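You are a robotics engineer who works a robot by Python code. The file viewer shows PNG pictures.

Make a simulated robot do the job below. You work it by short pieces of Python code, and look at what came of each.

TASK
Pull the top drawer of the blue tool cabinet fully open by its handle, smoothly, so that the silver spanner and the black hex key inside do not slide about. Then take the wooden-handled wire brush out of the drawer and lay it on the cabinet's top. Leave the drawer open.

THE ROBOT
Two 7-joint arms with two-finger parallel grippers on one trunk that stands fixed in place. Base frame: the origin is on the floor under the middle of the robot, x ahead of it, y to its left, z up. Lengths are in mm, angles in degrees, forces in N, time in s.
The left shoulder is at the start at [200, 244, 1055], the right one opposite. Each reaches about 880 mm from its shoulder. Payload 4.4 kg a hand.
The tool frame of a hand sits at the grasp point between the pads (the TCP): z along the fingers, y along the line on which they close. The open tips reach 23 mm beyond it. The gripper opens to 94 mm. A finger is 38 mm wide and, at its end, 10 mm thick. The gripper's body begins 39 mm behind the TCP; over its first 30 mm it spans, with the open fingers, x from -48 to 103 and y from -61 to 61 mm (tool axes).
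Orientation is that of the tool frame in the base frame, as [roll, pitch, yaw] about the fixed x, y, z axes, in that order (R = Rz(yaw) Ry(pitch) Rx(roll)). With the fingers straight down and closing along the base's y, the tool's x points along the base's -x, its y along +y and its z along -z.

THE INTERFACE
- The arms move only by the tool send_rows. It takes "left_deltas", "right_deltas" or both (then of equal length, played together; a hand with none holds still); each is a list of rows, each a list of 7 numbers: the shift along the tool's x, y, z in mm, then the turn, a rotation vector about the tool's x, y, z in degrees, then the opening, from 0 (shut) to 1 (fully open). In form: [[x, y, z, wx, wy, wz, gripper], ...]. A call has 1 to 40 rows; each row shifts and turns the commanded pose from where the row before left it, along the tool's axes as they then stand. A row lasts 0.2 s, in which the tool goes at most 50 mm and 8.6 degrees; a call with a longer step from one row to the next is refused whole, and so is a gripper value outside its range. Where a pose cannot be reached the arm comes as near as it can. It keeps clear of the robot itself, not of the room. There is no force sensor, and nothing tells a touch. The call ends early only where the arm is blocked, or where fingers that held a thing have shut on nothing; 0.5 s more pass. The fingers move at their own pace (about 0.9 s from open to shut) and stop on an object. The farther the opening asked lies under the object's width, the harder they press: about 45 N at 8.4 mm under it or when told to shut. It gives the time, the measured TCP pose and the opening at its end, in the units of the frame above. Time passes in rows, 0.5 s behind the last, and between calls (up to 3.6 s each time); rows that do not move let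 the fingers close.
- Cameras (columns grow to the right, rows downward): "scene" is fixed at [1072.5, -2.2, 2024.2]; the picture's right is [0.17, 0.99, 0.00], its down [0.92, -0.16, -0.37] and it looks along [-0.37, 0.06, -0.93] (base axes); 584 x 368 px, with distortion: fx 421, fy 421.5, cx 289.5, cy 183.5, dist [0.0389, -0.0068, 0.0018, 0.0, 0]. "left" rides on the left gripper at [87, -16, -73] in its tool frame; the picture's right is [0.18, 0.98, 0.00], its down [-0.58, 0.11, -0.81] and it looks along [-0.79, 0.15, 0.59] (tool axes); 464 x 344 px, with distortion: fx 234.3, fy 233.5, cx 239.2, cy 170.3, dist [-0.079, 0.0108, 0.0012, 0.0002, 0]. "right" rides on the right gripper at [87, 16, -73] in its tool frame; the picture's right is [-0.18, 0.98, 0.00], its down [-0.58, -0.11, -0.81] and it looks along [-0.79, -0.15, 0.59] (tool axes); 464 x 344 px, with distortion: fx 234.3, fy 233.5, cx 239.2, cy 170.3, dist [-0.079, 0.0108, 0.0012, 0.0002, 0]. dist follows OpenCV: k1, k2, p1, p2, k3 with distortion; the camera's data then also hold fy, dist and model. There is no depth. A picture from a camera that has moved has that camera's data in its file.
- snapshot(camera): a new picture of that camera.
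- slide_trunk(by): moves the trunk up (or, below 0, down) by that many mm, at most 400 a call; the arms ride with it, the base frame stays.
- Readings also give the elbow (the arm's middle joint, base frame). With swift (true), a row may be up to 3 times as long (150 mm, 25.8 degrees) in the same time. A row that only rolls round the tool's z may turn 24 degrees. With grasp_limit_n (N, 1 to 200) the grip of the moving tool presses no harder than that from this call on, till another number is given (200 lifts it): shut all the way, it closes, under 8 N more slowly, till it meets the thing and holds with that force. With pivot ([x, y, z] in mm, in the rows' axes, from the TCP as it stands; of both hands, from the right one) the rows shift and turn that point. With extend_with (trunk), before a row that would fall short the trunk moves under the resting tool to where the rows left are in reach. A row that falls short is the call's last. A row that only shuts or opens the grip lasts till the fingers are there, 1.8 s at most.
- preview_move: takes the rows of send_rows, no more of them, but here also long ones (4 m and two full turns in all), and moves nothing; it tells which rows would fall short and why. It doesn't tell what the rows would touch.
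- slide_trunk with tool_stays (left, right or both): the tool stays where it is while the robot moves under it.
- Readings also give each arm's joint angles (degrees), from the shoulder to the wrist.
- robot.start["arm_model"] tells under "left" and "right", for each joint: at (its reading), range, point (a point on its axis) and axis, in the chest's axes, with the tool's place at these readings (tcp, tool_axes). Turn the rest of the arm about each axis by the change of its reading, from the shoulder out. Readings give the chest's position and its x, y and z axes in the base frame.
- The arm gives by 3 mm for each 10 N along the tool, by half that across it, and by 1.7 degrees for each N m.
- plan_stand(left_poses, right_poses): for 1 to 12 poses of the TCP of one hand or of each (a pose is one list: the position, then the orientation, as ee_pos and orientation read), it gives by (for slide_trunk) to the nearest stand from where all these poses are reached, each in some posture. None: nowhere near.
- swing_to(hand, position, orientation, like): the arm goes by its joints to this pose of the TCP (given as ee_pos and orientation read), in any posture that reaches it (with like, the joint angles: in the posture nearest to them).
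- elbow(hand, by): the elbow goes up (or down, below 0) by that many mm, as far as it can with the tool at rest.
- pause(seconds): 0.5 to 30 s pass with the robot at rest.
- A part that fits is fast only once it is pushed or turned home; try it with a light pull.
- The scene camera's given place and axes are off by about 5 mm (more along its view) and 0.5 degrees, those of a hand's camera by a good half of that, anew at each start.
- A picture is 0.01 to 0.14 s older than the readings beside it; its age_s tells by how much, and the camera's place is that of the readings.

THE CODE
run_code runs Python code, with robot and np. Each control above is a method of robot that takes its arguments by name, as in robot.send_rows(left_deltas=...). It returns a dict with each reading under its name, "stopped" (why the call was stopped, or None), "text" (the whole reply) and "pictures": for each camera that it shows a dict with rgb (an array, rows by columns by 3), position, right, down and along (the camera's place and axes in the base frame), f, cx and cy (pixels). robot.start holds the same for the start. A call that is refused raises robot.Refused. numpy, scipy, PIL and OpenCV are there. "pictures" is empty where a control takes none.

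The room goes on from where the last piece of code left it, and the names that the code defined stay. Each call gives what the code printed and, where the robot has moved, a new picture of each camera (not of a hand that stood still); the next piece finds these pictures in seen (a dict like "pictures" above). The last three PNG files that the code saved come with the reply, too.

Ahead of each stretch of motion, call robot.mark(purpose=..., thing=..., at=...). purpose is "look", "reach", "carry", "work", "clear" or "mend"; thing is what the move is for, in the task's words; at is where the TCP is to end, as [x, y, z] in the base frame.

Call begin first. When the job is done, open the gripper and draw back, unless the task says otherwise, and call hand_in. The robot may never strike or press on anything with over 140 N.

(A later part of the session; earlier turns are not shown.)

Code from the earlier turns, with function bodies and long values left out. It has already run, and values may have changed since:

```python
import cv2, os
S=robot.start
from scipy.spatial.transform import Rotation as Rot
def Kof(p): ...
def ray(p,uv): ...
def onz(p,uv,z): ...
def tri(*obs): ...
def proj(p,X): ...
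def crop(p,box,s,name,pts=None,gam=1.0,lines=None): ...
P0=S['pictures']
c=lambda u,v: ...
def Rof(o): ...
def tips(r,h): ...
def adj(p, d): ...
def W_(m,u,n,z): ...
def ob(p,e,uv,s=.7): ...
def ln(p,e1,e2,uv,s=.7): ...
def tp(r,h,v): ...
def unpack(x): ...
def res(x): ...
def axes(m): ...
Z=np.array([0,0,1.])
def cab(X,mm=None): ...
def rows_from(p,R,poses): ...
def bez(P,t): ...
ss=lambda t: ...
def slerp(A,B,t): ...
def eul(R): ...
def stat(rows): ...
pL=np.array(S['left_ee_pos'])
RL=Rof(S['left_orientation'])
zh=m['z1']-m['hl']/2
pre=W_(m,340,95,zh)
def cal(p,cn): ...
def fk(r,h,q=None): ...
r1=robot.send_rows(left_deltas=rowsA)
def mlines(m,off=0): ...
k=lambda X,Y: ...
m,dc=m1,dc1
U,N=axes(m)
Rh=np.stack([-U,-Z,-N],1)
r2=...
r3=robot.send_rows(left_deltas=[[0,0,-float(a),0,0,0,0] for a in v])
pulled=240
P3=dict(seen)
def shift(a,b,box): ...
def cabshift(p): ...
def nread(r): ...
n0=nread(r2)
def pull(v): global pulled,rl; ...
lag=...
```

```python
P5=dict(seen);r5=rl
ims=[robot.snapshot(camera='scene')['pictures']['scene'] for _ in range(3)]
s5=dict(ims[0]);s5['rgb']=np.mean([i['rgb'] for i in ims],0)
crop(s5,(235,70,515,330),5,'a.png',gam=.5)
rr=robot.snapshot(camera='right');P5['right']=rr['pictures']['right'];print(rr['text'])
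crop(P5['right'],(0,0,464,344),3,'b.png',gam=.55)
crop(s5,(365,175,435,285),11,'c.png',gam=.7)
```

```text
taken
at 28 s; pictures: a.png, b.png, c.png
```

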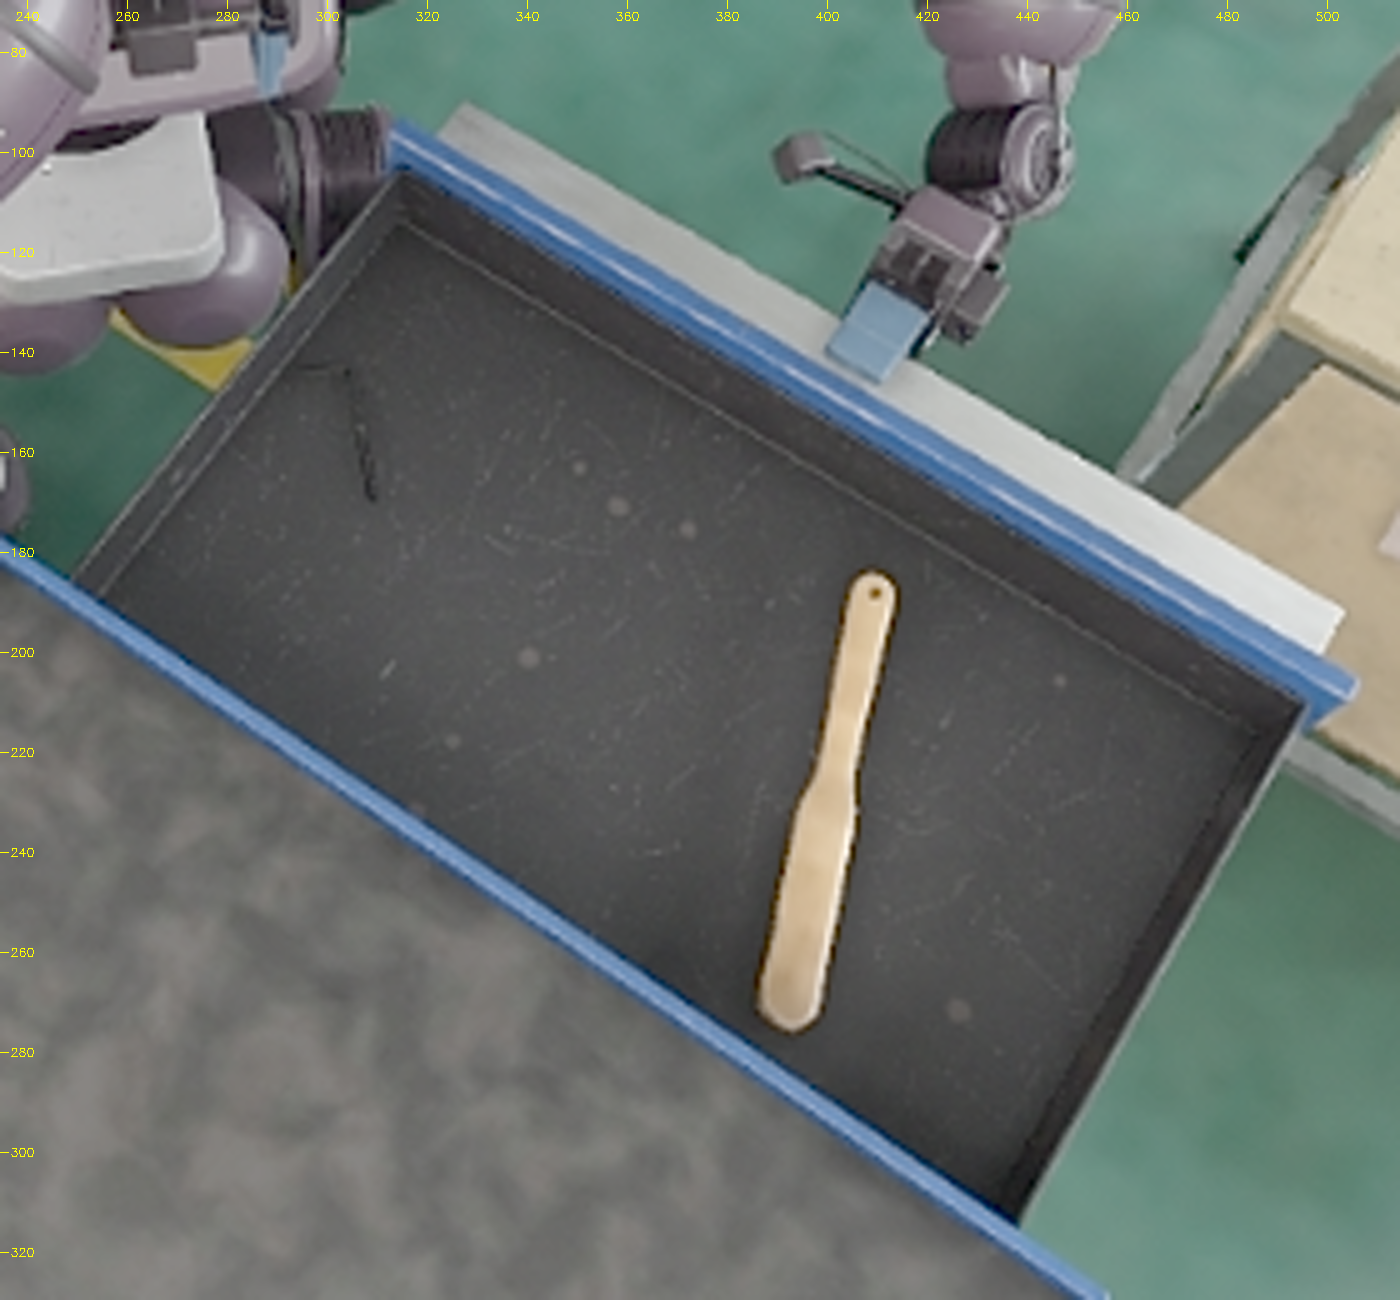

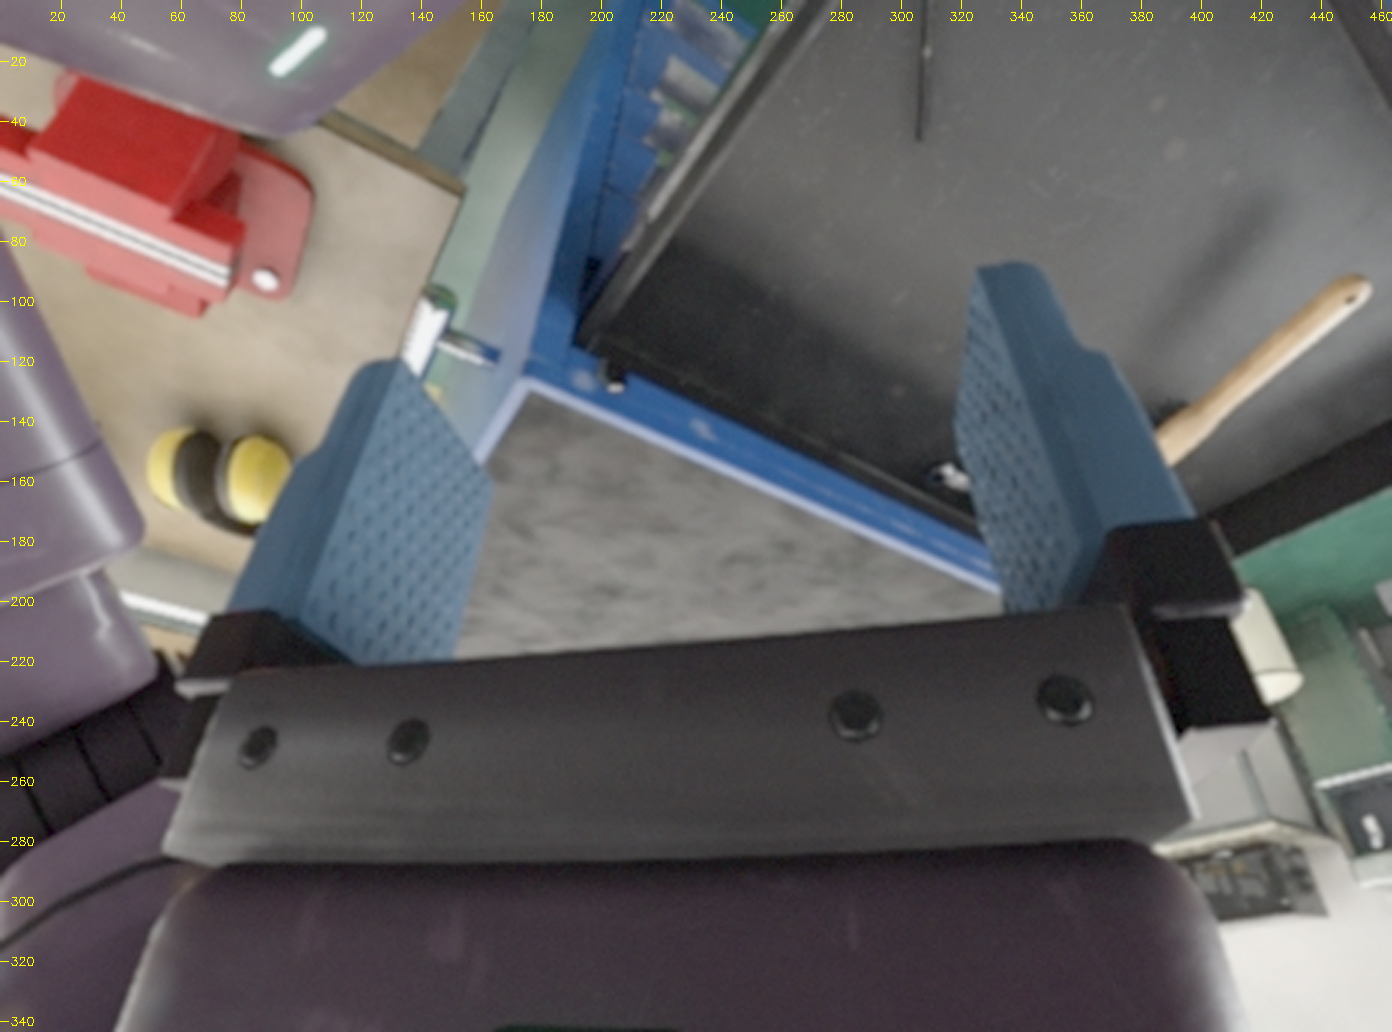

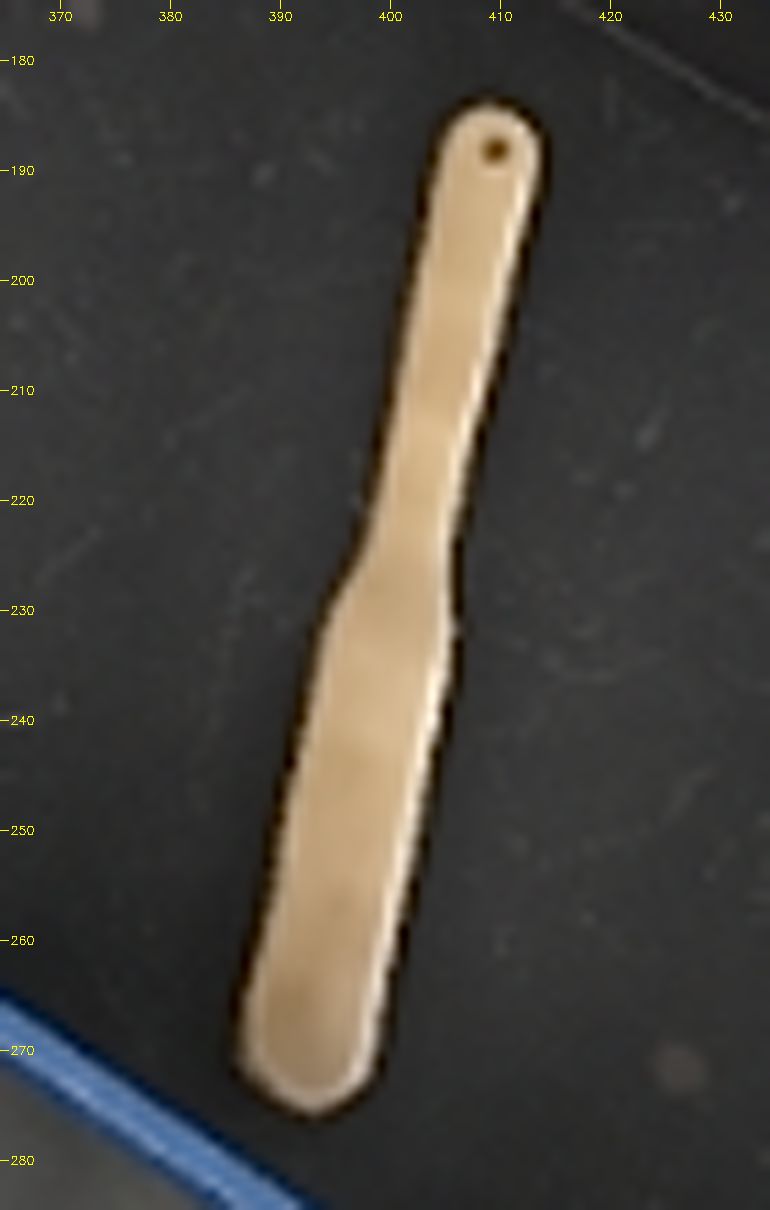

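```python
sc=cal(P5['scene'],'scene');rc=cal(P5['right'],'right')
crop(P5['right'],(370,20,464,170),8,'a.png',gam=.55)
crop(P5['right'],(270,120,350,200),10,'b.png',gam=.45)
for nm,a,b in [('hole',(409.5,188.1),(449.8,98.7)),('spot1',(358.2,170.8),(385.5,34)),('spot2',(372.1,175.3),(391.5,49)),('hex',(308.9,169.3),(305.8,46.3))]:
    X,e=tri((sc,a),(rc,b));print(nm,X,cab(X),e)
for z in (880,895):
    for uv in [(409.8,183.8),(409,189),(402,221),(399.8,232),(392.8,268),(391.8,275.8),(398.4,220.3),(405.5,221.7),(391,249),(402.7,251)]:
        X=onz(sc,uv,z);print(uv,X,cab(X))
```

```text
hole [693.2 402.8 891.8] [416.6 285.  891.8] [0.8, 0.8]
spot1 [587.2 283.6 819.4] [257.4 275.6 819.4] [4.5, 4.5]
spot2 [615.  311.7 823.1] [296.9 275.8 823.1] [14.5, 14.5]
hex [570.4 131.3 856.8] [137.8 179.7 856.8] [1.2, 1.2]
(409.8, 183.8) [675.8 412.4 880. ] [411.1 304.  880. ]
(409, 189) [691.2 405.7 880. ] [417.3 288.4 880. ]
(402, 221) [781.8 359.9 880. ] [448.9 191.9 880. ]
(399.8, 232) [811.8 345.3 880. ] [459.8 160.4 880. ]
(392.8, 268) [905.8 300.  880. ] [494.3  61.9 880. ]
(391.8, 275.8) [925.6 291.9 880. ] [502.6  42.2 880. ]
(398.4, 220.3) [778.2 350.4 880. ] [439.7 187.8 880. ]
(405.5, 221.7) [785.5 369.  880. ] [458.  195.8 880. ]
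(391, 249) [854.5 308.7 880. ] [464.2 104.3 880. ]
(402.7, 251) [865.2 338.8 880. ] [493.  118.1 880. ]
(409.8, 183.8) [681. 407. 895.] [410.9 296.5 895. ]
(409, 189) [696.2 400.3 895. ] [417. 281. 895.]
(402, 221) [785.7 355.1 895. ] [448.3 185.9 895. ]
(399.8, 232) [815.3 340.7 895. ] [459.  154.8 895. ]
(392.8, 268) [908. 296. 895.] [493.1  57.6 895. ]
(391.8, 275.8) [927.5 288.  895. ] [501.2  38.1 895. ]
(398.4, 220.3) [782.  345.8 895. ] [439.1 181.8 895. ]
(405.5, 221.7) [789.2 364.1 895. ] [457.2 189.7 895. ]
(391, 249) [857.4 304.6 895. ] [463.3  99.4 895. ]
(402.7, 251) [867.9 334.3 895. ] [491.8 113.  895. ]
at 28 s; pictures: a.png, b.png
```

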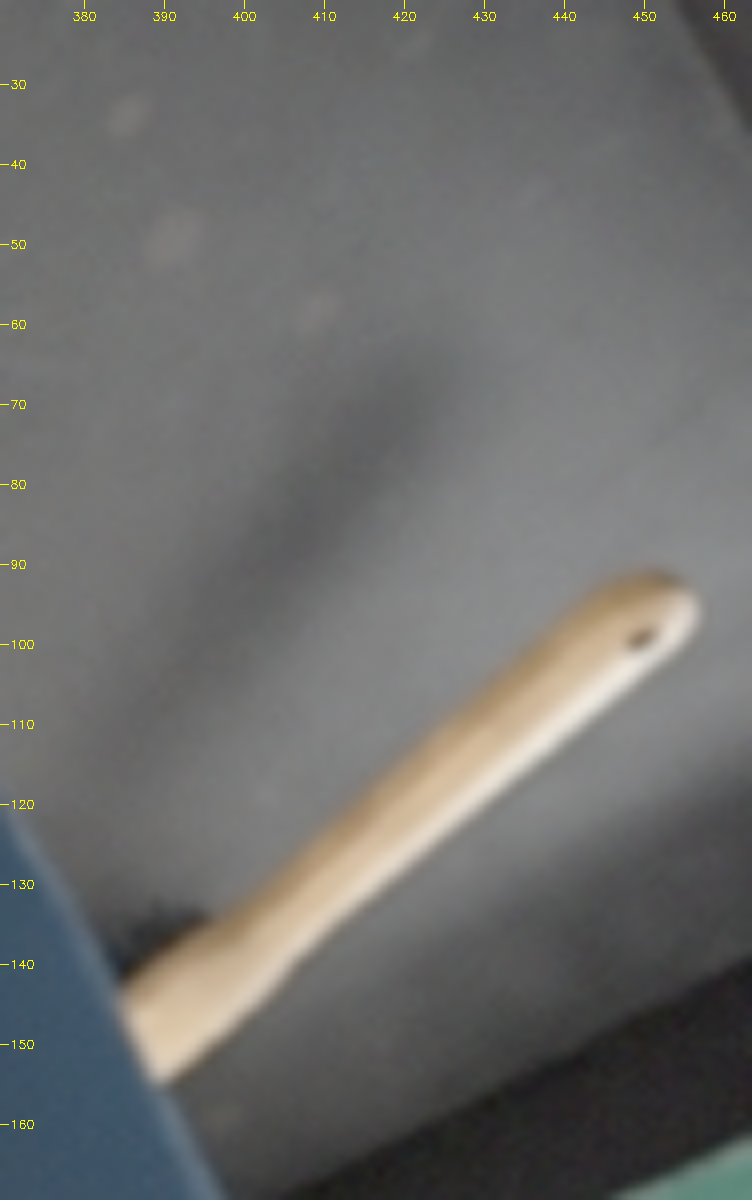

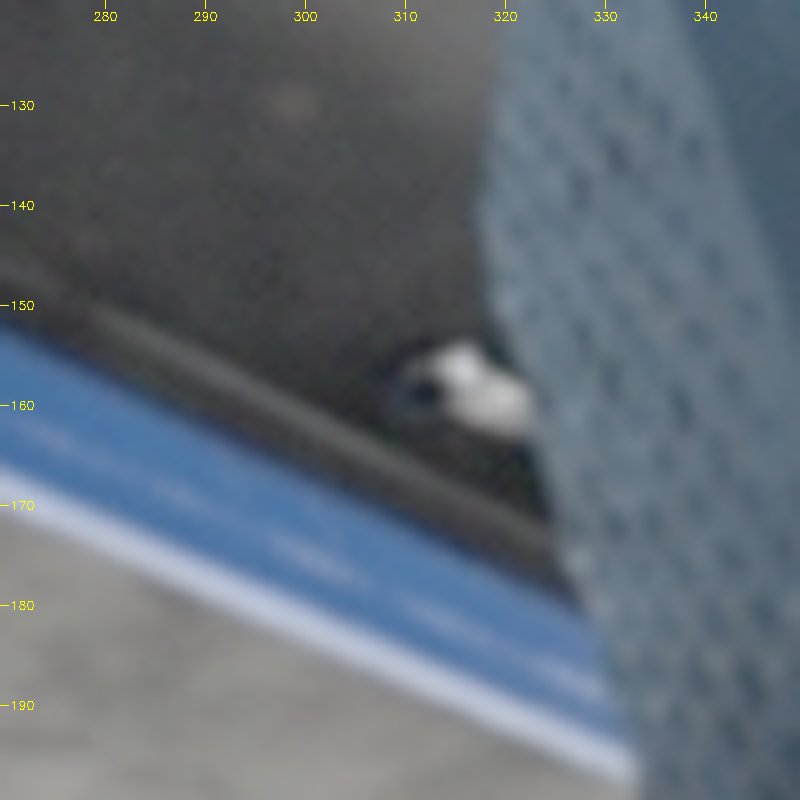

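```python
for nm,a,b in [('spot0',(350.3,163),(385.5,34)),('spot1',(358.2,170.8),(391,49.5)),('spot2',(372.1,175.3),(409.5,58.5)),('spot3',(325,217.7),(298.7,129.7))]:
    X,e=tri((sc,a),(rc,b));print(nm,X,cab(X),e)
def ortho(p,us,ns,z):
    uu,nn=np.meshgrid(us,ns);X=np.array([m['cx'],m['cy'],z])+uu.reshape(-1,1)*U+nn.reshape(-1,1)*N
    q=proj(p,X).reshape(*uu.shape,2).astype(np.float32)
    return cv2.remap(p['rgb'].astype(np.float32),q[...,0],q[...,1],cv2.INTER_LINEAR)
def bp(a): a=a.mean(2);return cv2.GaussianBlur(a,(0,0),1.5)-cv2.GaussianBlur(a,(0,0),8)
s0c=cal(P0['scene'],'scene');r0c=cal(P0['right'],'right')
us=np.arange(30,150,2.);ns=np.arange(-130,-30,2.)
print([(z,round(float(np.corrcoef(bp(ortho(s0c,us,ns,z)).ravel(),bp(ortho(r0c,us,ns,z)).ravel())[0,1]),2)) for z in range(948,976,2)])
def Rdown(ang,tilt):
    d=np.array([np.cos(np.radians(ang)),np.sin(np.radians(ang)),0]);t=np.radians(tilt)
    z=-Z*np.cos(t)+d*np.sin(t);x=-d*np.cos(t)-Z*np.sin(t);return np.stack([x,np.cross(z,x),z],1)
A_=onz(sc,(409,189),888);B_=onz(sc,(392.8,268),888);bd=(B_-A_)/np.linalg.norm(B_-A_);bang=np.degrees(np.arctan2(bd[1],bd[0]))
G=A_+bd*88;G[2]=891;print(bang,G,cab(G))
Rg=Rdown(bang,8)
# hand points and clearance
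def handpts(w):
    P=[[x,s*(w/2+t),z] for x in(-19,0,19) for s in(-1,1) for t in(0,14) for z in(23,0,-20,-39)]
    P+=[[x,y,z] for x in(-48,0,50,103) for y in(-61,0,61) for z in(-39,-69,-100)]
    P+=[[x,y,z] for x in(-55,55) for y in(-55,55) for z in(-130,-200)]
    return np.array(P,float)
BOX=[((30,355,840),(650,375,936)),((48,373,903),(632,410,930)),((0,-460,0),(681,0,972)),((36,0,845),(42,360,925)),((638,0,845),(644,360,925))]
def clear(p,R,g):
    X=np.array([cab(x) for x in handpts(g*94)@R.T+p])
    return min(np.linalg.norm(np.maximum(np.maximum(np.array(a)-X,X-np.array(b)),0),axis=1).min() for a,b in BOX)
pc=W_(m,337.5,419.3,916);Rc=Rof([-89.9,0,-135.3])
rel=[(pc+Rc[:,2]*d,Rc,0) for d in(3,8,12,14)]
p1=rel[-1][0];rel+=[(p1,Rc,.6)]
preG=G-Rg[:,2]*85
n=24
ctrl=[p1,W_(m,337.5,490,916),W_(m,345,520,960),W_(m,390,400,1130),W_(m,435,225,1080),preG]
way=[(bez(ctrl,ss(i/n)),slerp(Rc,Rg,ss((i-4)/(n-4))),.6) for i in range(1,n+1)]
rowsB=rows_from(pc,Rc,rel+way);stat(rowsB)
for q in way:print(cab(q[0]),round(clear(*q)))
for (u_,n_,a_) in [(300,-110,5),(260,-120,0),(230,-145,-25)]:
    Rp=Rdown(a_,8)
    ext=[(G,Rg,.6),(G+Z*150,Rg,.6),(W_(m,u_,n_,1040),Rp,.6),(W_(m,u_,n_,997),Rp,.6)]
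    print(u_,n_,a_,robot.preview_move(left_deltas=rows_from(pc,Rc,rel+way+ext))['text'])
```

```text
spot0 [570.2 261.1 854.3] [229.4 271.7 854.3] [0.6, 0.6]
spot1 [599.5 278.9 853.4] [262.7 263.6 853.4] [0.9, 0.9]
spot2 [621.1 317.2 853.9] [305.1 275.3 853.9] [0.5, 0.5]
spot3 [738.1 131.1 883.5] [256.3  61.  883.5] [15.6, 15.6]
[(948, -0.09), (950, -0.06), (952, -0.04), (954, -0.04), (956, -0.05), (958, -0.07), (960, -0.09), (962, -0.11), (964, -0.14), (966, -0.18), (968, -0.21), (970, -0.23), (972, -0.23), (974, -0.21)]
-26.220709041533503 [772.9 363.9 891. ] [445.5 201.1 891. ]
29 rows; max 33.0 mm 7.9 deg
[337.4 407.4 916. ] 9
[337.5 413.4 916.2] 14
[337.6 422.4 916.9] 14
[338.  433.3 918.7] 12
[338.8 444.7 922.4] 15
[340.3 455.  928.7] 23
[342.7 462.6 938.3] 31
[346.3 465.9 951.3] 35
[351.3 463.7 967.6] 35
[357.8 455.  986.1] 32
[ 365.7  439.8 1005.6] 36
[ 374.7  418.5 1024.1] 44
[ 384.6  392.3 1039.8] 58
[ 394.7  362.9 1050.9] 65
[ 404.6  332.4 1056.4] 72
[ 413.8  302.8 1055.9] 81
[ 421.9  276.2 1049.6] 91
[ 428.6  253.9 1038.8] 90
[ 433.6  236.9 1025.1] 86
[ 437.2  225.1 1010.4] 81
[439.6 217.9 996.6] 75
[440.9 214.2 985.3] 71
[441.5 212.7 977.8] 68
[441.7 212.3 975.2] 67
300 -110 5 left hand would fall short: row 18, 19, 20, 21, 22, 23, 24, 25, 26, 27, 28, 29, 30, 31, 32, 33 (row 18: joint 1, 7 at its end (1 is at the shoulder); short by 13.0 mm and 3.0 degrees; another posture of the arm reaches the last pose; with extend_with the robot looks for a place from which the rows are in reach)
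260 -120 0 left hand would fall short: row 18, 19, 20, 21, 22, 23, 24, 25, 26, 27, 28, 29, 30, 31, 32, 33 (row 18: joint 1, 7 at its end (1 is at the shoulder); short by 13.0 mm and 3.0 degrees; another posture of the arm reaches the last pose; with extend_with the robot looks for a place from which the rows are in reach)
230 -145 -25 left hand would fall short: row 18, 19, 20, 21, 22, 23, 24, 25, 26, 27, 28, 29, 30, 31, 32, 33 (row 18: joint 1, 7 at its end (1 is at the shoulder); short by 13.0 mm and 3.0 degrees; another posture of the arm reaches the last pose; with extend_with the robot looks for a place from which the rows are in reach)
at 28 s; pictures: scene
```

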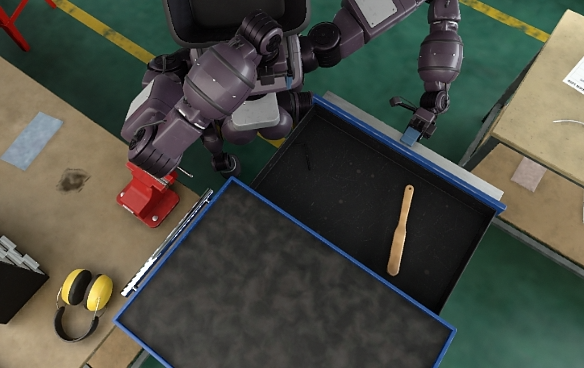

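```python
F=np.diag([-1.,-1,1])
for tilt in (15,):
    Rg=Rdown(bang,tilt)@F
    preG=G-Rg[:,2]*85
    n=27
    ctrl=[p1,W_(m,337.5,500,916),W_(m,345,520,970),W_(m,390,400,1110),W_(m,430,240,1060),preG]
    way=[(bez(ctrl,ss(i/n)),slerp(Rc,Rg,ss((i-4)/(n-4))),.6) for i in range(1,n+1)]
    rowsB=rows_from(pc,Rc,rel+way);stat(rowsB)
    print([round(clear(*q)) for q in way],clear(G,Rg,.6))
    for (u_,n_,a_) in [(340,-110,5),(300,-110,5),(300,-145,-26),(260,-120,0),(230,-145,-26)]:
        Rp=Rdown(a_,tilt)@F
        ext=[(G,Rg,.6),(G+Z*150,Rg,.6),(W_(m,u_,n_,1040),Rp,.6),(W_(m,u_,n_,997),Rp,.6)]
        print(u_,n_,a_,robot.preview_move(left_deltas=rows_from(pc,Rc,rel+way+ext))['text'])
```

```text
32 rows; max 28.0 mm 8.0 deg
[9, 14, 14, 13, 14, 20, 28, 34, 37, 36, 32, 33, 34, 43, 49, 56, 63, 74, 87, 92, 98, 105, 102, 96, 91, 88, 86] 73.9802456422071
340 -110 5 left hand would fall short: row 17, 18, 19, 20, 21, 22, 23, 24, 25, 26, 27, 28, 29, 30, 31, 32, 33, 34, 35, 36 (row 17: joint 1, 7 at its end (1 is at the shoulder); short by 9.0 mm and 3.0 degrees; another posture of the arm reaches the last pose; with extend_with the robot looks for a place from which the rows are in reach)
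300 -110 5 left hand would fall short: row 17, 18, 19, 20, 21, 22, 23, 24, 25, 26, 27, 28, 29, 30, 31, 32, 33, 34, 35, 36 (row 17: joint 1, 7 at its end (1 is at the shoulder); short by 9.0 mm and 3.0 degrees; another posture of the arm reaches the last pose; with extend_with the robot looks for a place from which the rows are in reach)
300 -145 -26 left hand would fall short: row 17, 18, 19, 20, 21, 22, 23, 24, 25, 26, 27, 28, 29, 30, 31, 32, 33, 34, 35, 36 (row 17: joint 1, 7 at its end (1 is at the shoulder); short by 9.0 mm and 3.0 degrees; another posture of the arm reaches the last pose; with extend_with the robot looks for a place from which the rows are in reach)
260 -120 0 left hand would fall short: row 17, 18, 19, 20, 21, 22, 23, 24, 25, 26, 27, 28, 29, 30, 31, 32, 33, 34, 35, 36 (row 17: joint 1, 7 at its end (1 is at the shoulder); short by 9.0 mm and 3.0 degrees; another posture of the arm reaches the last pose; with extend_with the robot looks for a place from which the rows are in reach)
230 -145 -26 left hand would fall short: row 17, 18, 19, 20, 21, 22, 23, 24, 25, 26, 27, 28, 29, 30, 31, 32, 33, 34, 35, 36 (row 17: joint 1, 7 at its end (1 is at the shoulder); short by 9.0 mm and 3.0 degrees; another posture of the arm reaches the last pose; with extend_with the robot looks for a place from which the rows are in reach)
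at 28 s; pictures: scene
```

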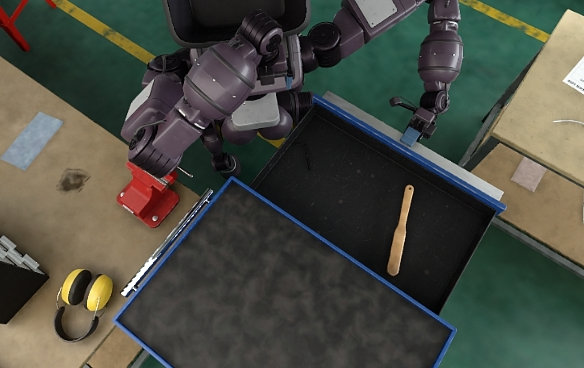

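```python
AM=S['arm_model']['left'];RG=np.array(AM['range']);AX=np.array(AM['axis']);AX/=np.linalg.norm(AX,axis=1)[:,None];PT=np.array(AM['point']);AT=np.array(AM['at'])
def rod(a,t):
    K=np.array([[0,-a[2],a[1]],[a[2],0,-a[0]],[-a[1],a[0],0]]);return np.eye(3)+np.sin(t)*K+(1-np.cos(t))*K@K
def fkj(q,ch):
    R=ch[1].copy();t=ch[0].copy();P=[];A=[]
    for i in range(7):
        P.append(R@PT[i]+t);A.append(R@AX[i]);Ri=rod(AX[i],np.radians(q[i]-AT[i]));t=t+R@(PT[i]-Ri@PT[i]);R=R@Ri
    p=R@AM['tcp']+t;P=np.array(P);A=np.array(A)
    return p,R@np.array(AM['tool_axes']).T,np.vstack([np.cross(A,p-P).T/200,A.T]),P
def ik(p,R,q,ch,it=60):
    q=np.array(q,float)
    for _ in range(it):
        a,B,J,P=fkj(q,ch);e=np.r_[(p-a)/200,Rot.from_matrix(R@B.T).as_rotvec()]
        if np.linalg.norm(e)<1e-3:break
        for _2 in range(2):
            dq=np.degrees(J.T@np.linalg.solve(J@J.T+1e-3*np.eye(6),e))
            blk=((q<=RG[:,0])&(dq<0))|((q>=RG[:,1])&(dq>0));J=J*~blk
        q=np.clip(q+dq*min(1,20/max(np.abs(dq).max(),1e-9)),RG[:,0],RG[:,1])
    return q,np.linalg.norm(e),P[3]
chest=lambda r:(np.array(r['chest position']),np.array(r['chest axes']).T)
rng=np.random.default_rng(0)
for nm,ch in [('now',chest(r3)),('start',chest(S))]:
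  for lab,p,R in [('g',G,Rdown(bang,8)),('gF',G,Rdown(bang,20)@F),('p',W_(m,280,-115,997),Rdown(0,8)),('pF',W_(m,280,-115,997),Rdown(0,20)@F)]:
    best={}
    for _ in range(60):
        q,e,el=ik(p,R,rng.uniform(RG[:,0],RG[:,1]),ch)
        if e<2e-3:
            mg=np.minimum(q-RG[:,0],RG[:,1]-q).min();key=(q[5]>0,q[0]>50)
            if key not in best or mg>best[key][0]:best[key]=(mg,q,el)
    for k_,v_ in sorted(best.items()):print(nm,lab,round(v_[0]),v_[1].round(),v_[2].round())
```

```text
now g 23 [-34. 124.  85.  94. 101. -78.   8.] [ 449.  541. 1071.]
now g 35 [135.  96. -82. 103.  98. -80.  11.] [ 457.  556. 1058.]
now g 0 [ 17. 147.   8.  96. -42.  50. 170.] [ 455.  446. 1215.]
now g 15 [143.  -1.  92. 103.  97. 100.  84.] [612.  62. 995.]
now gF 2 [ -51.  120.  102.  100.   95.  -68. -170.] [ 423.  562. 1055.]
now gF 15 [155.   1. 107. 108. -80. -89.  77.] [ 605.   63. 1070.]
now gF 27 [-14. 120.  62. 100. -78.  61.   9.] [ 421.  554. 1090.]
now gF 36 [114. 100. -60. 108. -86.  70.  12.] [ 429.  573. 1040.]
now p 10 [ 141.   42.  -61.   67.   80. -105.   54.] [ 647.  275. 1042.]
now p 13 [ 144.   44.  -67.   67.  -95.  102. -126.] [ 644.  280. 1060.]
now pF 16 [ 140.   45.  -61.   76.   72.  -99. -122.] [ 645.  298. 1034.]
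now pF 21 [ 144.   47.  -70.   77. -102.   94.   59.] [ 640.  304. 1061.]
start g 10 [-28. 137.  49.  87. 117. -57.  -0.] [ 453.  490. 1183.]
start g 29 [ 90.  82. -45.  95.  86. -86.   9.] [ 452.  546. 1029.]
start g 0 [-15. 147.  24.  87. -44.  47. 170.] [ 464.  442. 1232.]
start g 23 [139.  -0. 112.  96.  94.  83.  88.] [ 580.   75. 1091.]
start gF 3 [-10. 144.  19.  94. 136. -32. 169.] [ 445.  459. 1239.]
start gF 19 [128.  -3. 100. 101. -65. -96.  85.] [ 579.   73. 1025.]
start gF 16 [-31. 131.  54.  93. -71.  47.   4.] [ 428.  519. 1171.]
start gF 43 [ 89.  88. -49. 101. -93.  69.  10.] [ 424.  564. 1053.]
start p 29 [141.  40. -93.  59. 103. -83.  49.] [ 604.  261. 1156.]
start p 30 [ 139.   40.  -89.   59.  -80.   85. -131.] [ 606.  263. 1148.]
start pF 25 [ 145.   43. -101.   70.   97.  -71. -123.] [ 594.  281. 1184.]
start pF 33 [134.  44. -81.  70. -97.  82.  57.] [ 606.  293. 1128.]
at 28 s; pictures: none, as the robot has not moved
```

```python
def chest_at(dz):
    z=998+dz;pit=np.radians(49.4-dz*0.186);x=226.7-dz*0.6-0.0012*dz*(dz-59)
    return np.array([x,0,z]),np.array([[np.cos(pit),0,-np.sin(pit)],[0,1,0],[np.sin(pit),0,np.cos(pit)]]).T
q=np.array(r2['left_joint angles'])
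for n_ in np.linspace(27,403,40): q,e,el=ik(W_(m,338,n_,916),Rh,q,chest(r3))
print('emul pull',q,el,r5['left_joint angles'],r5['left_elbow'])
q=np.array(S['left_joint angles'])
for i in range(1,21): q,e,el=ik(bez([pL,W_(m,325,260,zh+15),pre],ss(i/20)),slerp(RL,Rh,ss(i/19)),q,chest(S))
print('emul approach',q,e,el,r1['left_joint angles'])
for stays in (0,1):
  for dz in (90,):
    q=np.array(r5['left_joint angles']);pb=W_(m,337.5,465,930 if not stays else 916)
    for t in np.linspace(0,1,10): q,e,el=ik(p1+(pb-p1)*t,Rc,q,chest_at(0))
    print('back',q,el)
    for t in np.linspace(0,1,10): q,e,el=ik(pb+Z*dz*t*(1-stays),Rc,q,chest_at(dz*t))
    ps=pb+Z*dz*(1-stays);qs=q.copy();print('stays',stays,'after trunk',q,el)
    for lab,Rg in [('g',Rdown(bang,8)),('gF',Rdown(bang,20)@F)]:
        q=qs.copy();preG=G-Rg[:,2]*110
        for i in range(1,26):
            q,e,el=ik(bez([ps,W_(m,360,450,1080),W_(m,420,280,1080),preG],ss(i/25)),slerp(Rc,Rg,ss(i/25)),q,chest_at(dz))
            if i%5==0:print('  ',lab,q.round(),round(e,3),el.round())
        if not stays:
            like=[90,82,-45,95,86,-86,9] if lab=='g' else [89,88,-49,101,-93,69,10]
            qe,e,el=ik(preG,Rg,like,chest_at(dz));print('  swing',qe,el)
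            for t in np.linspace(0,1,11):
                a,B,J,P=fkj(qs+(qe-qs)*t,chest_at(dz));print('     ',cab(a).round(),B[:,2].round(1),round(clear(a,B,.6)),P[3].round())
```

```text
emul pull [-66.   78.2  75.7 127.1  48.4  47.4 121.3] [ 172.1  587.1 1133.4] [-48.3, 74.4, 67.1, 127.5, 35.5, 40.7, 133.6] [134.9, 597.7, 1079.0]
emul approach [-66.  131.9  81.2 104.6  95.3  29.1  84.1] 4.055272617098258e-05 [ 434.7  532.2 1089.6] [-67.4, 121.7, 102.8, 115.0, 105.6, 17.9, 71.7]
back [-53.9  67.6  69.1 125.   30.9  50.  138.7] [  95.7  576.1 1103.6]
stays 0 after trunk [-57.7  79.4  62.  119.5  30.7  44.9 141.5] [  83.4  598.2 1170.5]
   g [-65.  82.  72. 117.  21.  45. 148.] 0.0 [ 100.  596. 1195.]
   g [-66.  91.  88. 109. -13.  48. 170.] 0.0 [ 163.  602. 1201.]
   g [-66. 107. 116.  98. -40.  60. 172.] 0.203 [ 260.  595. 1191.]
   g [ -5. 144.  17.  87. -29.  54. 164.] 0.0 [ 393.  459. 1306.]
   g [-14. 147.  25.  84. -41.  56. 168.] 0.0 [ 423.  442. 1291.]
  swing [ 93.2  81.4 -45.3  91.8  89.8 -93.2   7.1] [ 438.5  541.  1093.3]
      [ 337.  465. 1020.] [ 0.7 -0.7  0. ] 57 [  83.  598. 1170.]
      [390. 455. 998.] [ 0.8 -0.5  0. ] 31 [  93.  608. 1122.]
      [435. 439. 969.] [ 0.9 -0.4 -0.1] 7 [ 116.  614. 1078.]
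      [469. 413. 938.] [ 1.  -0.3 -0.2] 0 [ 149.  617. 1041.]
      [490. 378. 911.] [ 0.9 -0.2 -0.3] 0 [ 190.  615. 1013.]
      [499. 337. 891.] [ 0.9 -0.2 -0.5] 0 [237. 609. 997.]
      [497. 295. 884.] [ 0.8 -0.2 -0.6] 0 [286. 600. 993.]
      [487. 259. 891.] [ 0.6 -0.2 -0.7] 0 [ 334.  587. 1002.]
      [473. 232. 913.] [ 0.5 -0.2 -0.9] 0 [ 377.  573. 1023.]
      [457. 217. 949.] [ 0.3 -0.1 -0.9] 17 [ 413.  557. 1054.]
      [ 441.  216. 1000.] [ 0.1 -0.1 -1. ] 90 [ 438.  541. 1093.]
   gF [-63.  79.  70. 123.  34.  34. 152.] 0.0 [  79.  592. 1190.]
   gF [-66.  84.  83. 128.  42.   3. 172.] 0.086 [ 114.  596. 1203.]
   gF [-66. 102.  99. 117.  87. -38. 163.] 0.0 [ 235.  599. 1197.]
   gF [  3. 131.  17. 102. 118. -40. 172.] 0.0 [ 343.  519. 1281.]
   gF [ -8. 137.  23.  95. 130. -44. 172.] 0.0 [ 382.  490. 1283.]
  swing [ 89.3  91.7 -48.2 101.3 -86.5  74.    8. ] [ 385.8  571.4 1120.3]
      [ 337.  465. 1020.] [ 0.7 -0.7  0. ] 57 [  83.  598. 1170.]
      [325. 445. 997.] [ 0.6 -0.8  0. ] 24 [  99.  609. 1125.]
      [314. 418. 975.] [ 0.5 -0.9 -0. ] 0 [ 126.  616. 1086.]
      [304. 388. 954.] [ 0.3 -0.9 -0.1] 0 [ 160.  619. 1056.]
      [298. 357. 936.] [ 0.2 -1.  -0.2] 0 [ 200.  618. 1037.]
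      [298. 327. 922.] [ 0.1 -0.9 -0.3] 0 [ 241.  614. 1028.]
      [307. 300. 914.] [ 0.  -0.9 -0.5] 0 [ 282.  607. 1031.]
      [326. 276. 915.] [ 0.  -0.7 -0.7] 0 [ 318.  599. 1043.]
      [355. 257. 927.] [ 0.1 -0.6 -0.8] 12 [ 349.  590. 1064.]
      [392. 243. 953.] [ 0.2 -0.4 -0.9] 36 [ 372.  580. 1090.]
      [433. 237. 994.] [ 0.3 -0.2 -0.9] 90 [ 386.  571. 1120.]
back [-52.9  68.6  66.5 124.5  30.9  50.1 136.7] [ 100.4  579.7 1097.6]
stays 1 after trunk [-44.1  85.5  36.2 114.   35.1  48.9 125.7] [ 123.9  612.9 1130. ]
   g [-55.  86.  55. 114.  23.  46. 137.] 0.0 [ 123.  607. 1164.]
   g [-66.  92.  84. 109. -11.  46. 166.] 0.0 [ 169.  603. 1198.]
   g [-66. 106.  96.  99. -40.  60. 172.] 0.837 [ 263.  592. 1200.]
   g [ -5. 144.  16.  87. -29.  54. 164.] 0.0 [ 393.  458. 1307.]
   g [-14. 147.  25.  84. -41.  56. 168.] 0.0 [ 423.  442. 1291.]
   gF [-53.  82.  52. 120.  37.  36. 139.] 0.0 [ 101.  605. 1156.]
   gF [-66.  85.  80. 127.  40.   5. 172.] 0.041 [ 122.  598. 1201.]
   gF [-66. 102.  98. 117.  86. -37. 163.] 0.0 [ 236.  599. 1196.]
   gF [  3. 131.  17. 102. 118. -39. 172.] 0.0 [ 343.  519. 1281.]
   gF [ -8. 137.  23.  95. 130. -44. 172.] 0.0 [ 382.  490. 1283.]
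at 28 s; pictures: none, as the robot has not moved
```

```python
robot.mark(purpose='clear',thing='handle of the top drawer',at=W_(m,338,460,916).tolist())
rows=[[0,0,d,0,0,0,0] for d in(3,5,4,1.5)]+[[0,0,0,0,0,0,.6]]+[[0,0,-d,0,0,0,.6] for d in(5,13,18,13,5)]
r6=robot.send_rows(left_deltas=rows);print(r6['text']);print(cab(r6['left_ee_pos']))
if not r6['stopped'] and cab(r6['left_ee_pos'])[1]>450:
    robot.mark(purpose='reach',thing='wooden-handled wire brush',at=G.tolist())
    r7=robot.slide_trunk(by=90);print(r7['text']);print(cab(r7['left_ee_pos']))
```

```text
clock: 31.1
left_ee_pos: [514.8, 474.2, 914.7]
left_orientation: [-89.9, -0.1, -135.1]
left_gripper_width: 56.8
left_joint angles: [-49.3, 68.3, 65.4, 124.4, 28.7, 48.3, 139.1]
left_elbow: [95.4, 583.0, 1083.5]
right_ee_pos: [458.0, 37.9, 1179.4]
right_orientation: [180.0, 0.1, 179.9]
right_gripper_width: 93.9
right_joint angles: [163.6, 37.7, -47.3, 109.7, -49.5, 113.8, -56.6]
right_elbow: [604.5, -234.1, 1180.7]
left joints allow a turn about the tool's z of: [360.0, -40.0]
trunk travel left (down, up): [-7.0, 382.0]
chest position: [226.1, -0.2, 998.2]
chest axes: [[0.6502, 0.0, -0.7597], [0.0, 1.0, 0.0], [0.7597, 0.0, 0.6502]]
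[340.9 461.6 914.7]
clock: 32.8
left_ee_pos: [517.6, 472.4, 1003.7]
left_orientation: [-90.0, -0.1, -135.1]
left_gripper_width: 56.8
left_joint angles: [-47.5, 78.4, 54.6, 119.0, 24.4, 41.9, 145.6]
left_elbow: [79.6, 604.5, 1136.3]
right_ee_pos: [461.6, 37.2, 1264.4]
right_orientation: [180.0, -0.3, 179.9]
right_gripper_width: 93.9
right_joint angles: [142.9, 38.3, -46.3, 105.1, -54.9, 115.1, -66.9]
right_elbow: [557.4, -254.0, 1266.4]
trunk travel left (down, up): [-97.0, 292.0]
chest position: [171.9, 0.7, 1087.5]
chest axes: [[0.8437, -0.0001, -0.5368], [0.0001, 1.0, -0.0001], [0.5368, 0.0001, 0.8437]]
[ 341.6  458.3 1003.7]
at 33 s; pictures: scene, right, left
```

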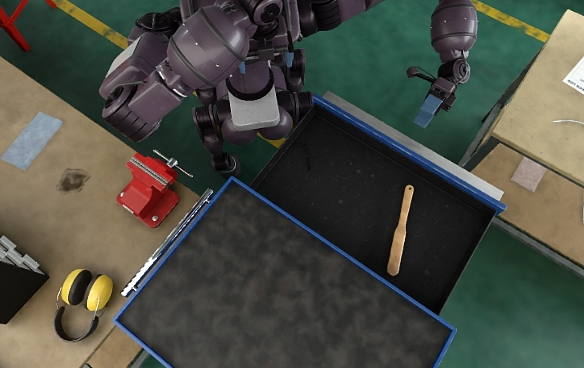

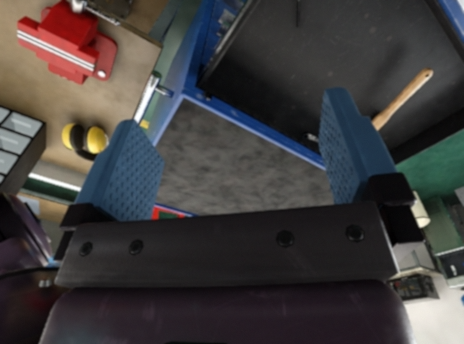

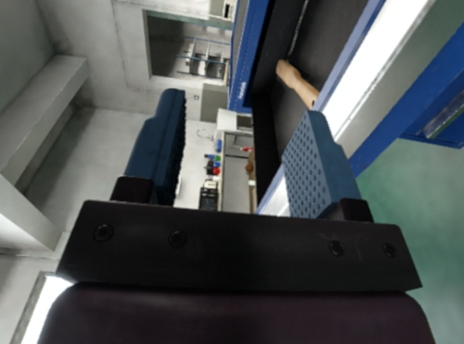

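```python
P7=dict(seen)
print('drawer shift',shift(P5['scene'],P7['scene'],(488,195,512,222)),cabshift(P7['scene']))
crop(P7['left'],(215,0,365,150),7,'a.png',gam=.6)
crop(P7['right'],(150,40,450,220),4,'b.png',gam=.6)
p7=(np.array(r7['left_ee_pos'])+fk(r7,'left')[0][-1])/2;R7=Rof(r7['left_orientation'])
def mkway(Rg,roll_win,pitch_win,pos_win,n=26,h=1050):
    preG=G-Rg[:,2]*100
    ax=np.cross(R7[:,2],Rg[:,2]);an=np.arccos(R7[:,2]@Rg[:,2]);ax/=np.linalg.norm(ax)
    roll=Rot.from_matrix((Rot.from_rotvec(ax*an).as_matrix()@R7).T@Rg).as_rotvec()[2]
    w=lambda t,win:ss((t-win[0])/(win[1]-win[0]))
    return [(bez([p7,W_(m,370,390,h-20),W_(m,425,260,h),preG],w(i/n,pos_win)),Rot.from_rotvec(ax*an*w(i/n,pitch_win)).as_matrix()@R7@Rot.from_rotvec([0,0,roll*w(i/n,roll_win)]).as_matrix(),.6) for i in range(1,n+1)]
for lab,tilt,FF in [('g',8,np.eye(3)),('gF',20,F)]:
    Rg=Rdown(bang,tilt)@FF;Rp=Rdown(-10,tilt)@FF
    for wins in [((0,1),(0,1),(0,1)),((0,.6),(.2,1),(0,1)),((0,.6),(0,.6),(.1,1)),((.4,1),(.4,1),(0,.8)),((0,.5),(.5,1),(0,.8))]:
        way=mkway(Rg,*wins)
        ext=[(G,Rg,.6),(G+Z*150,Rg,.6),(W_(m,230,-125,1040),Rp,.6),(W_(m,230,-125,997),Rp,.6)]
        print(lab,wins,round(min(clear(*q) for q in way)),robot.preview_move(left_deltas=rows_from(p7,R7,way+ext))['text'][:230])
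```

```text
drawer shift [-0.05000000074505806, -0.05999999865889549] [[-0.009999999776482582, -0.009999999776482582], [-0.019999999552965164, -0.029999999329447746], [-0.029999999329447746, 0.009999999776482582]]
g ((0, 1), (0, 1), (0, 1)) 35 left hand would fall short: row 11, 12, 13, 14, 15, 16, 17, 18, 19, 20, 21, 22, 23, 24, 25, 26, 27, 28, 29, 30 (row 11: joint 1, 7 at its end (1 is at the shoulder); short by 12.0 mm and 4.0 degrees; another posture of the arm rea
g ((0, 0.6), (0.2, 1), (0, 1)) 11 left hand would fall short: row 29, 30 (row 29: joint 2, 7 at its end (1 is at the shoulder); short by 371.0 mm and 15.0 degrees; another posture of the arm reaches the last pose; with extend_with the robot looks for a place from 
g ((0, 0.6), (0, 0.6), (0.1, 1)) 40 left hand would fall short: row 8, 9, 10, 11, 12, 13, 14, 15, 16, 17, 18, 19, 20, 21, 22, 23, 24, 25, 26, 27, 28, 29, 30 (row 8: joint 1, 7 at its end (1 is at the shoulder); short by 11.0 mm and 9.0 degrees; another posture of th
g ((0.4, 1), (0.4, 1), (0, 0.8)) 23 left hand would fall short: row 29, 30 (row 29: joint 2, 7 at its end (1 is at the shoulder); short by 374.0 mm and 16.0 degrees; another posture of the arm reaches the last pose; with extend_with the robot looks for a place from 
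g ((0, 0.5), (0.5, 1), (0, 0.8)) 0 left hand would fall short: row 24, 25, 26, 27, 28, 29, 30 (row 24: joint 3, 7 at its end (1 is at the shoulder); short by 2.0 mm and 3.0 degrees; another posture of the arm reaches the last pose; with extend_with the robot looks 
gF ((0, 1), (0, 1), (0, 1)) 35 left hand would fall short: row 8, 9, 10, 11, 12, 13, 14, 15, 16, 17, 18, 19, 20, 21, 22, 23, 24, 25, 26, 27, 28, 29, 30 (row 8: joint 1, 7 at its end (1 is at the shoulder); short by 11.0 mm and 5.0 degrees; another posture of th
gF ((0, 0.6), (0.2, 1), (0, 1)) 34 left hand would fall short: row 7, 8, 9, 10, 11, 12, 13, 14, 15, 16, 17, 18, 19, 20, 21, 22, 23, 24, 25, 26, 28, 29, 30 (row 7: joint 1, 7 at its end (1 is at the shoulder); short by 5.0 mm and 4.0 degrees; another posture of the 
gF ((0, 0.6), (0, 0.6), (0.1, 1)) 40 left hand would fall short: row 5, 6, 7, 8, 9, 10, 11, 12, 13, 14, 15, 16, 17, 18, 19, 20, 21, 22, 23, 24, 25, 26, 28, 29, 30 (row 5: joint 1, 7 at its end (1 is at the shoulder); short by 3.0 mm and 5.0 degrees; another posture o
gF ((0.4, 1), (0.4, 1), (0, 0.8)) 25 left hand would fall short: row 18, 19, 20, 21, 22, 23, 24, 25, 26, 27, 28, 29, 30 (row 18: joint 2, 7 at its end (1 is at the shoulder); short by 7.0 mm and 12.0 degrees; another posture of the arm reaches the last pose; with ext
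gF ((0, 0.5), (0.5, 1), (0, 0.8)) 24 left hand would fall short: row 6, 7, 8, 9, 10, 11, 12, 13, 14, 15, 16, 17, 18, 19, 20, 21, 22, 23, 24, 25, 26, 27, 28, 29, 30 (row 6: joint 1, 7 at its end (1 is at the shoulder); short by 6.0 mm and 5.0 degrees; another posture
at 33 s; pictures: scene, a.png, b.png
```

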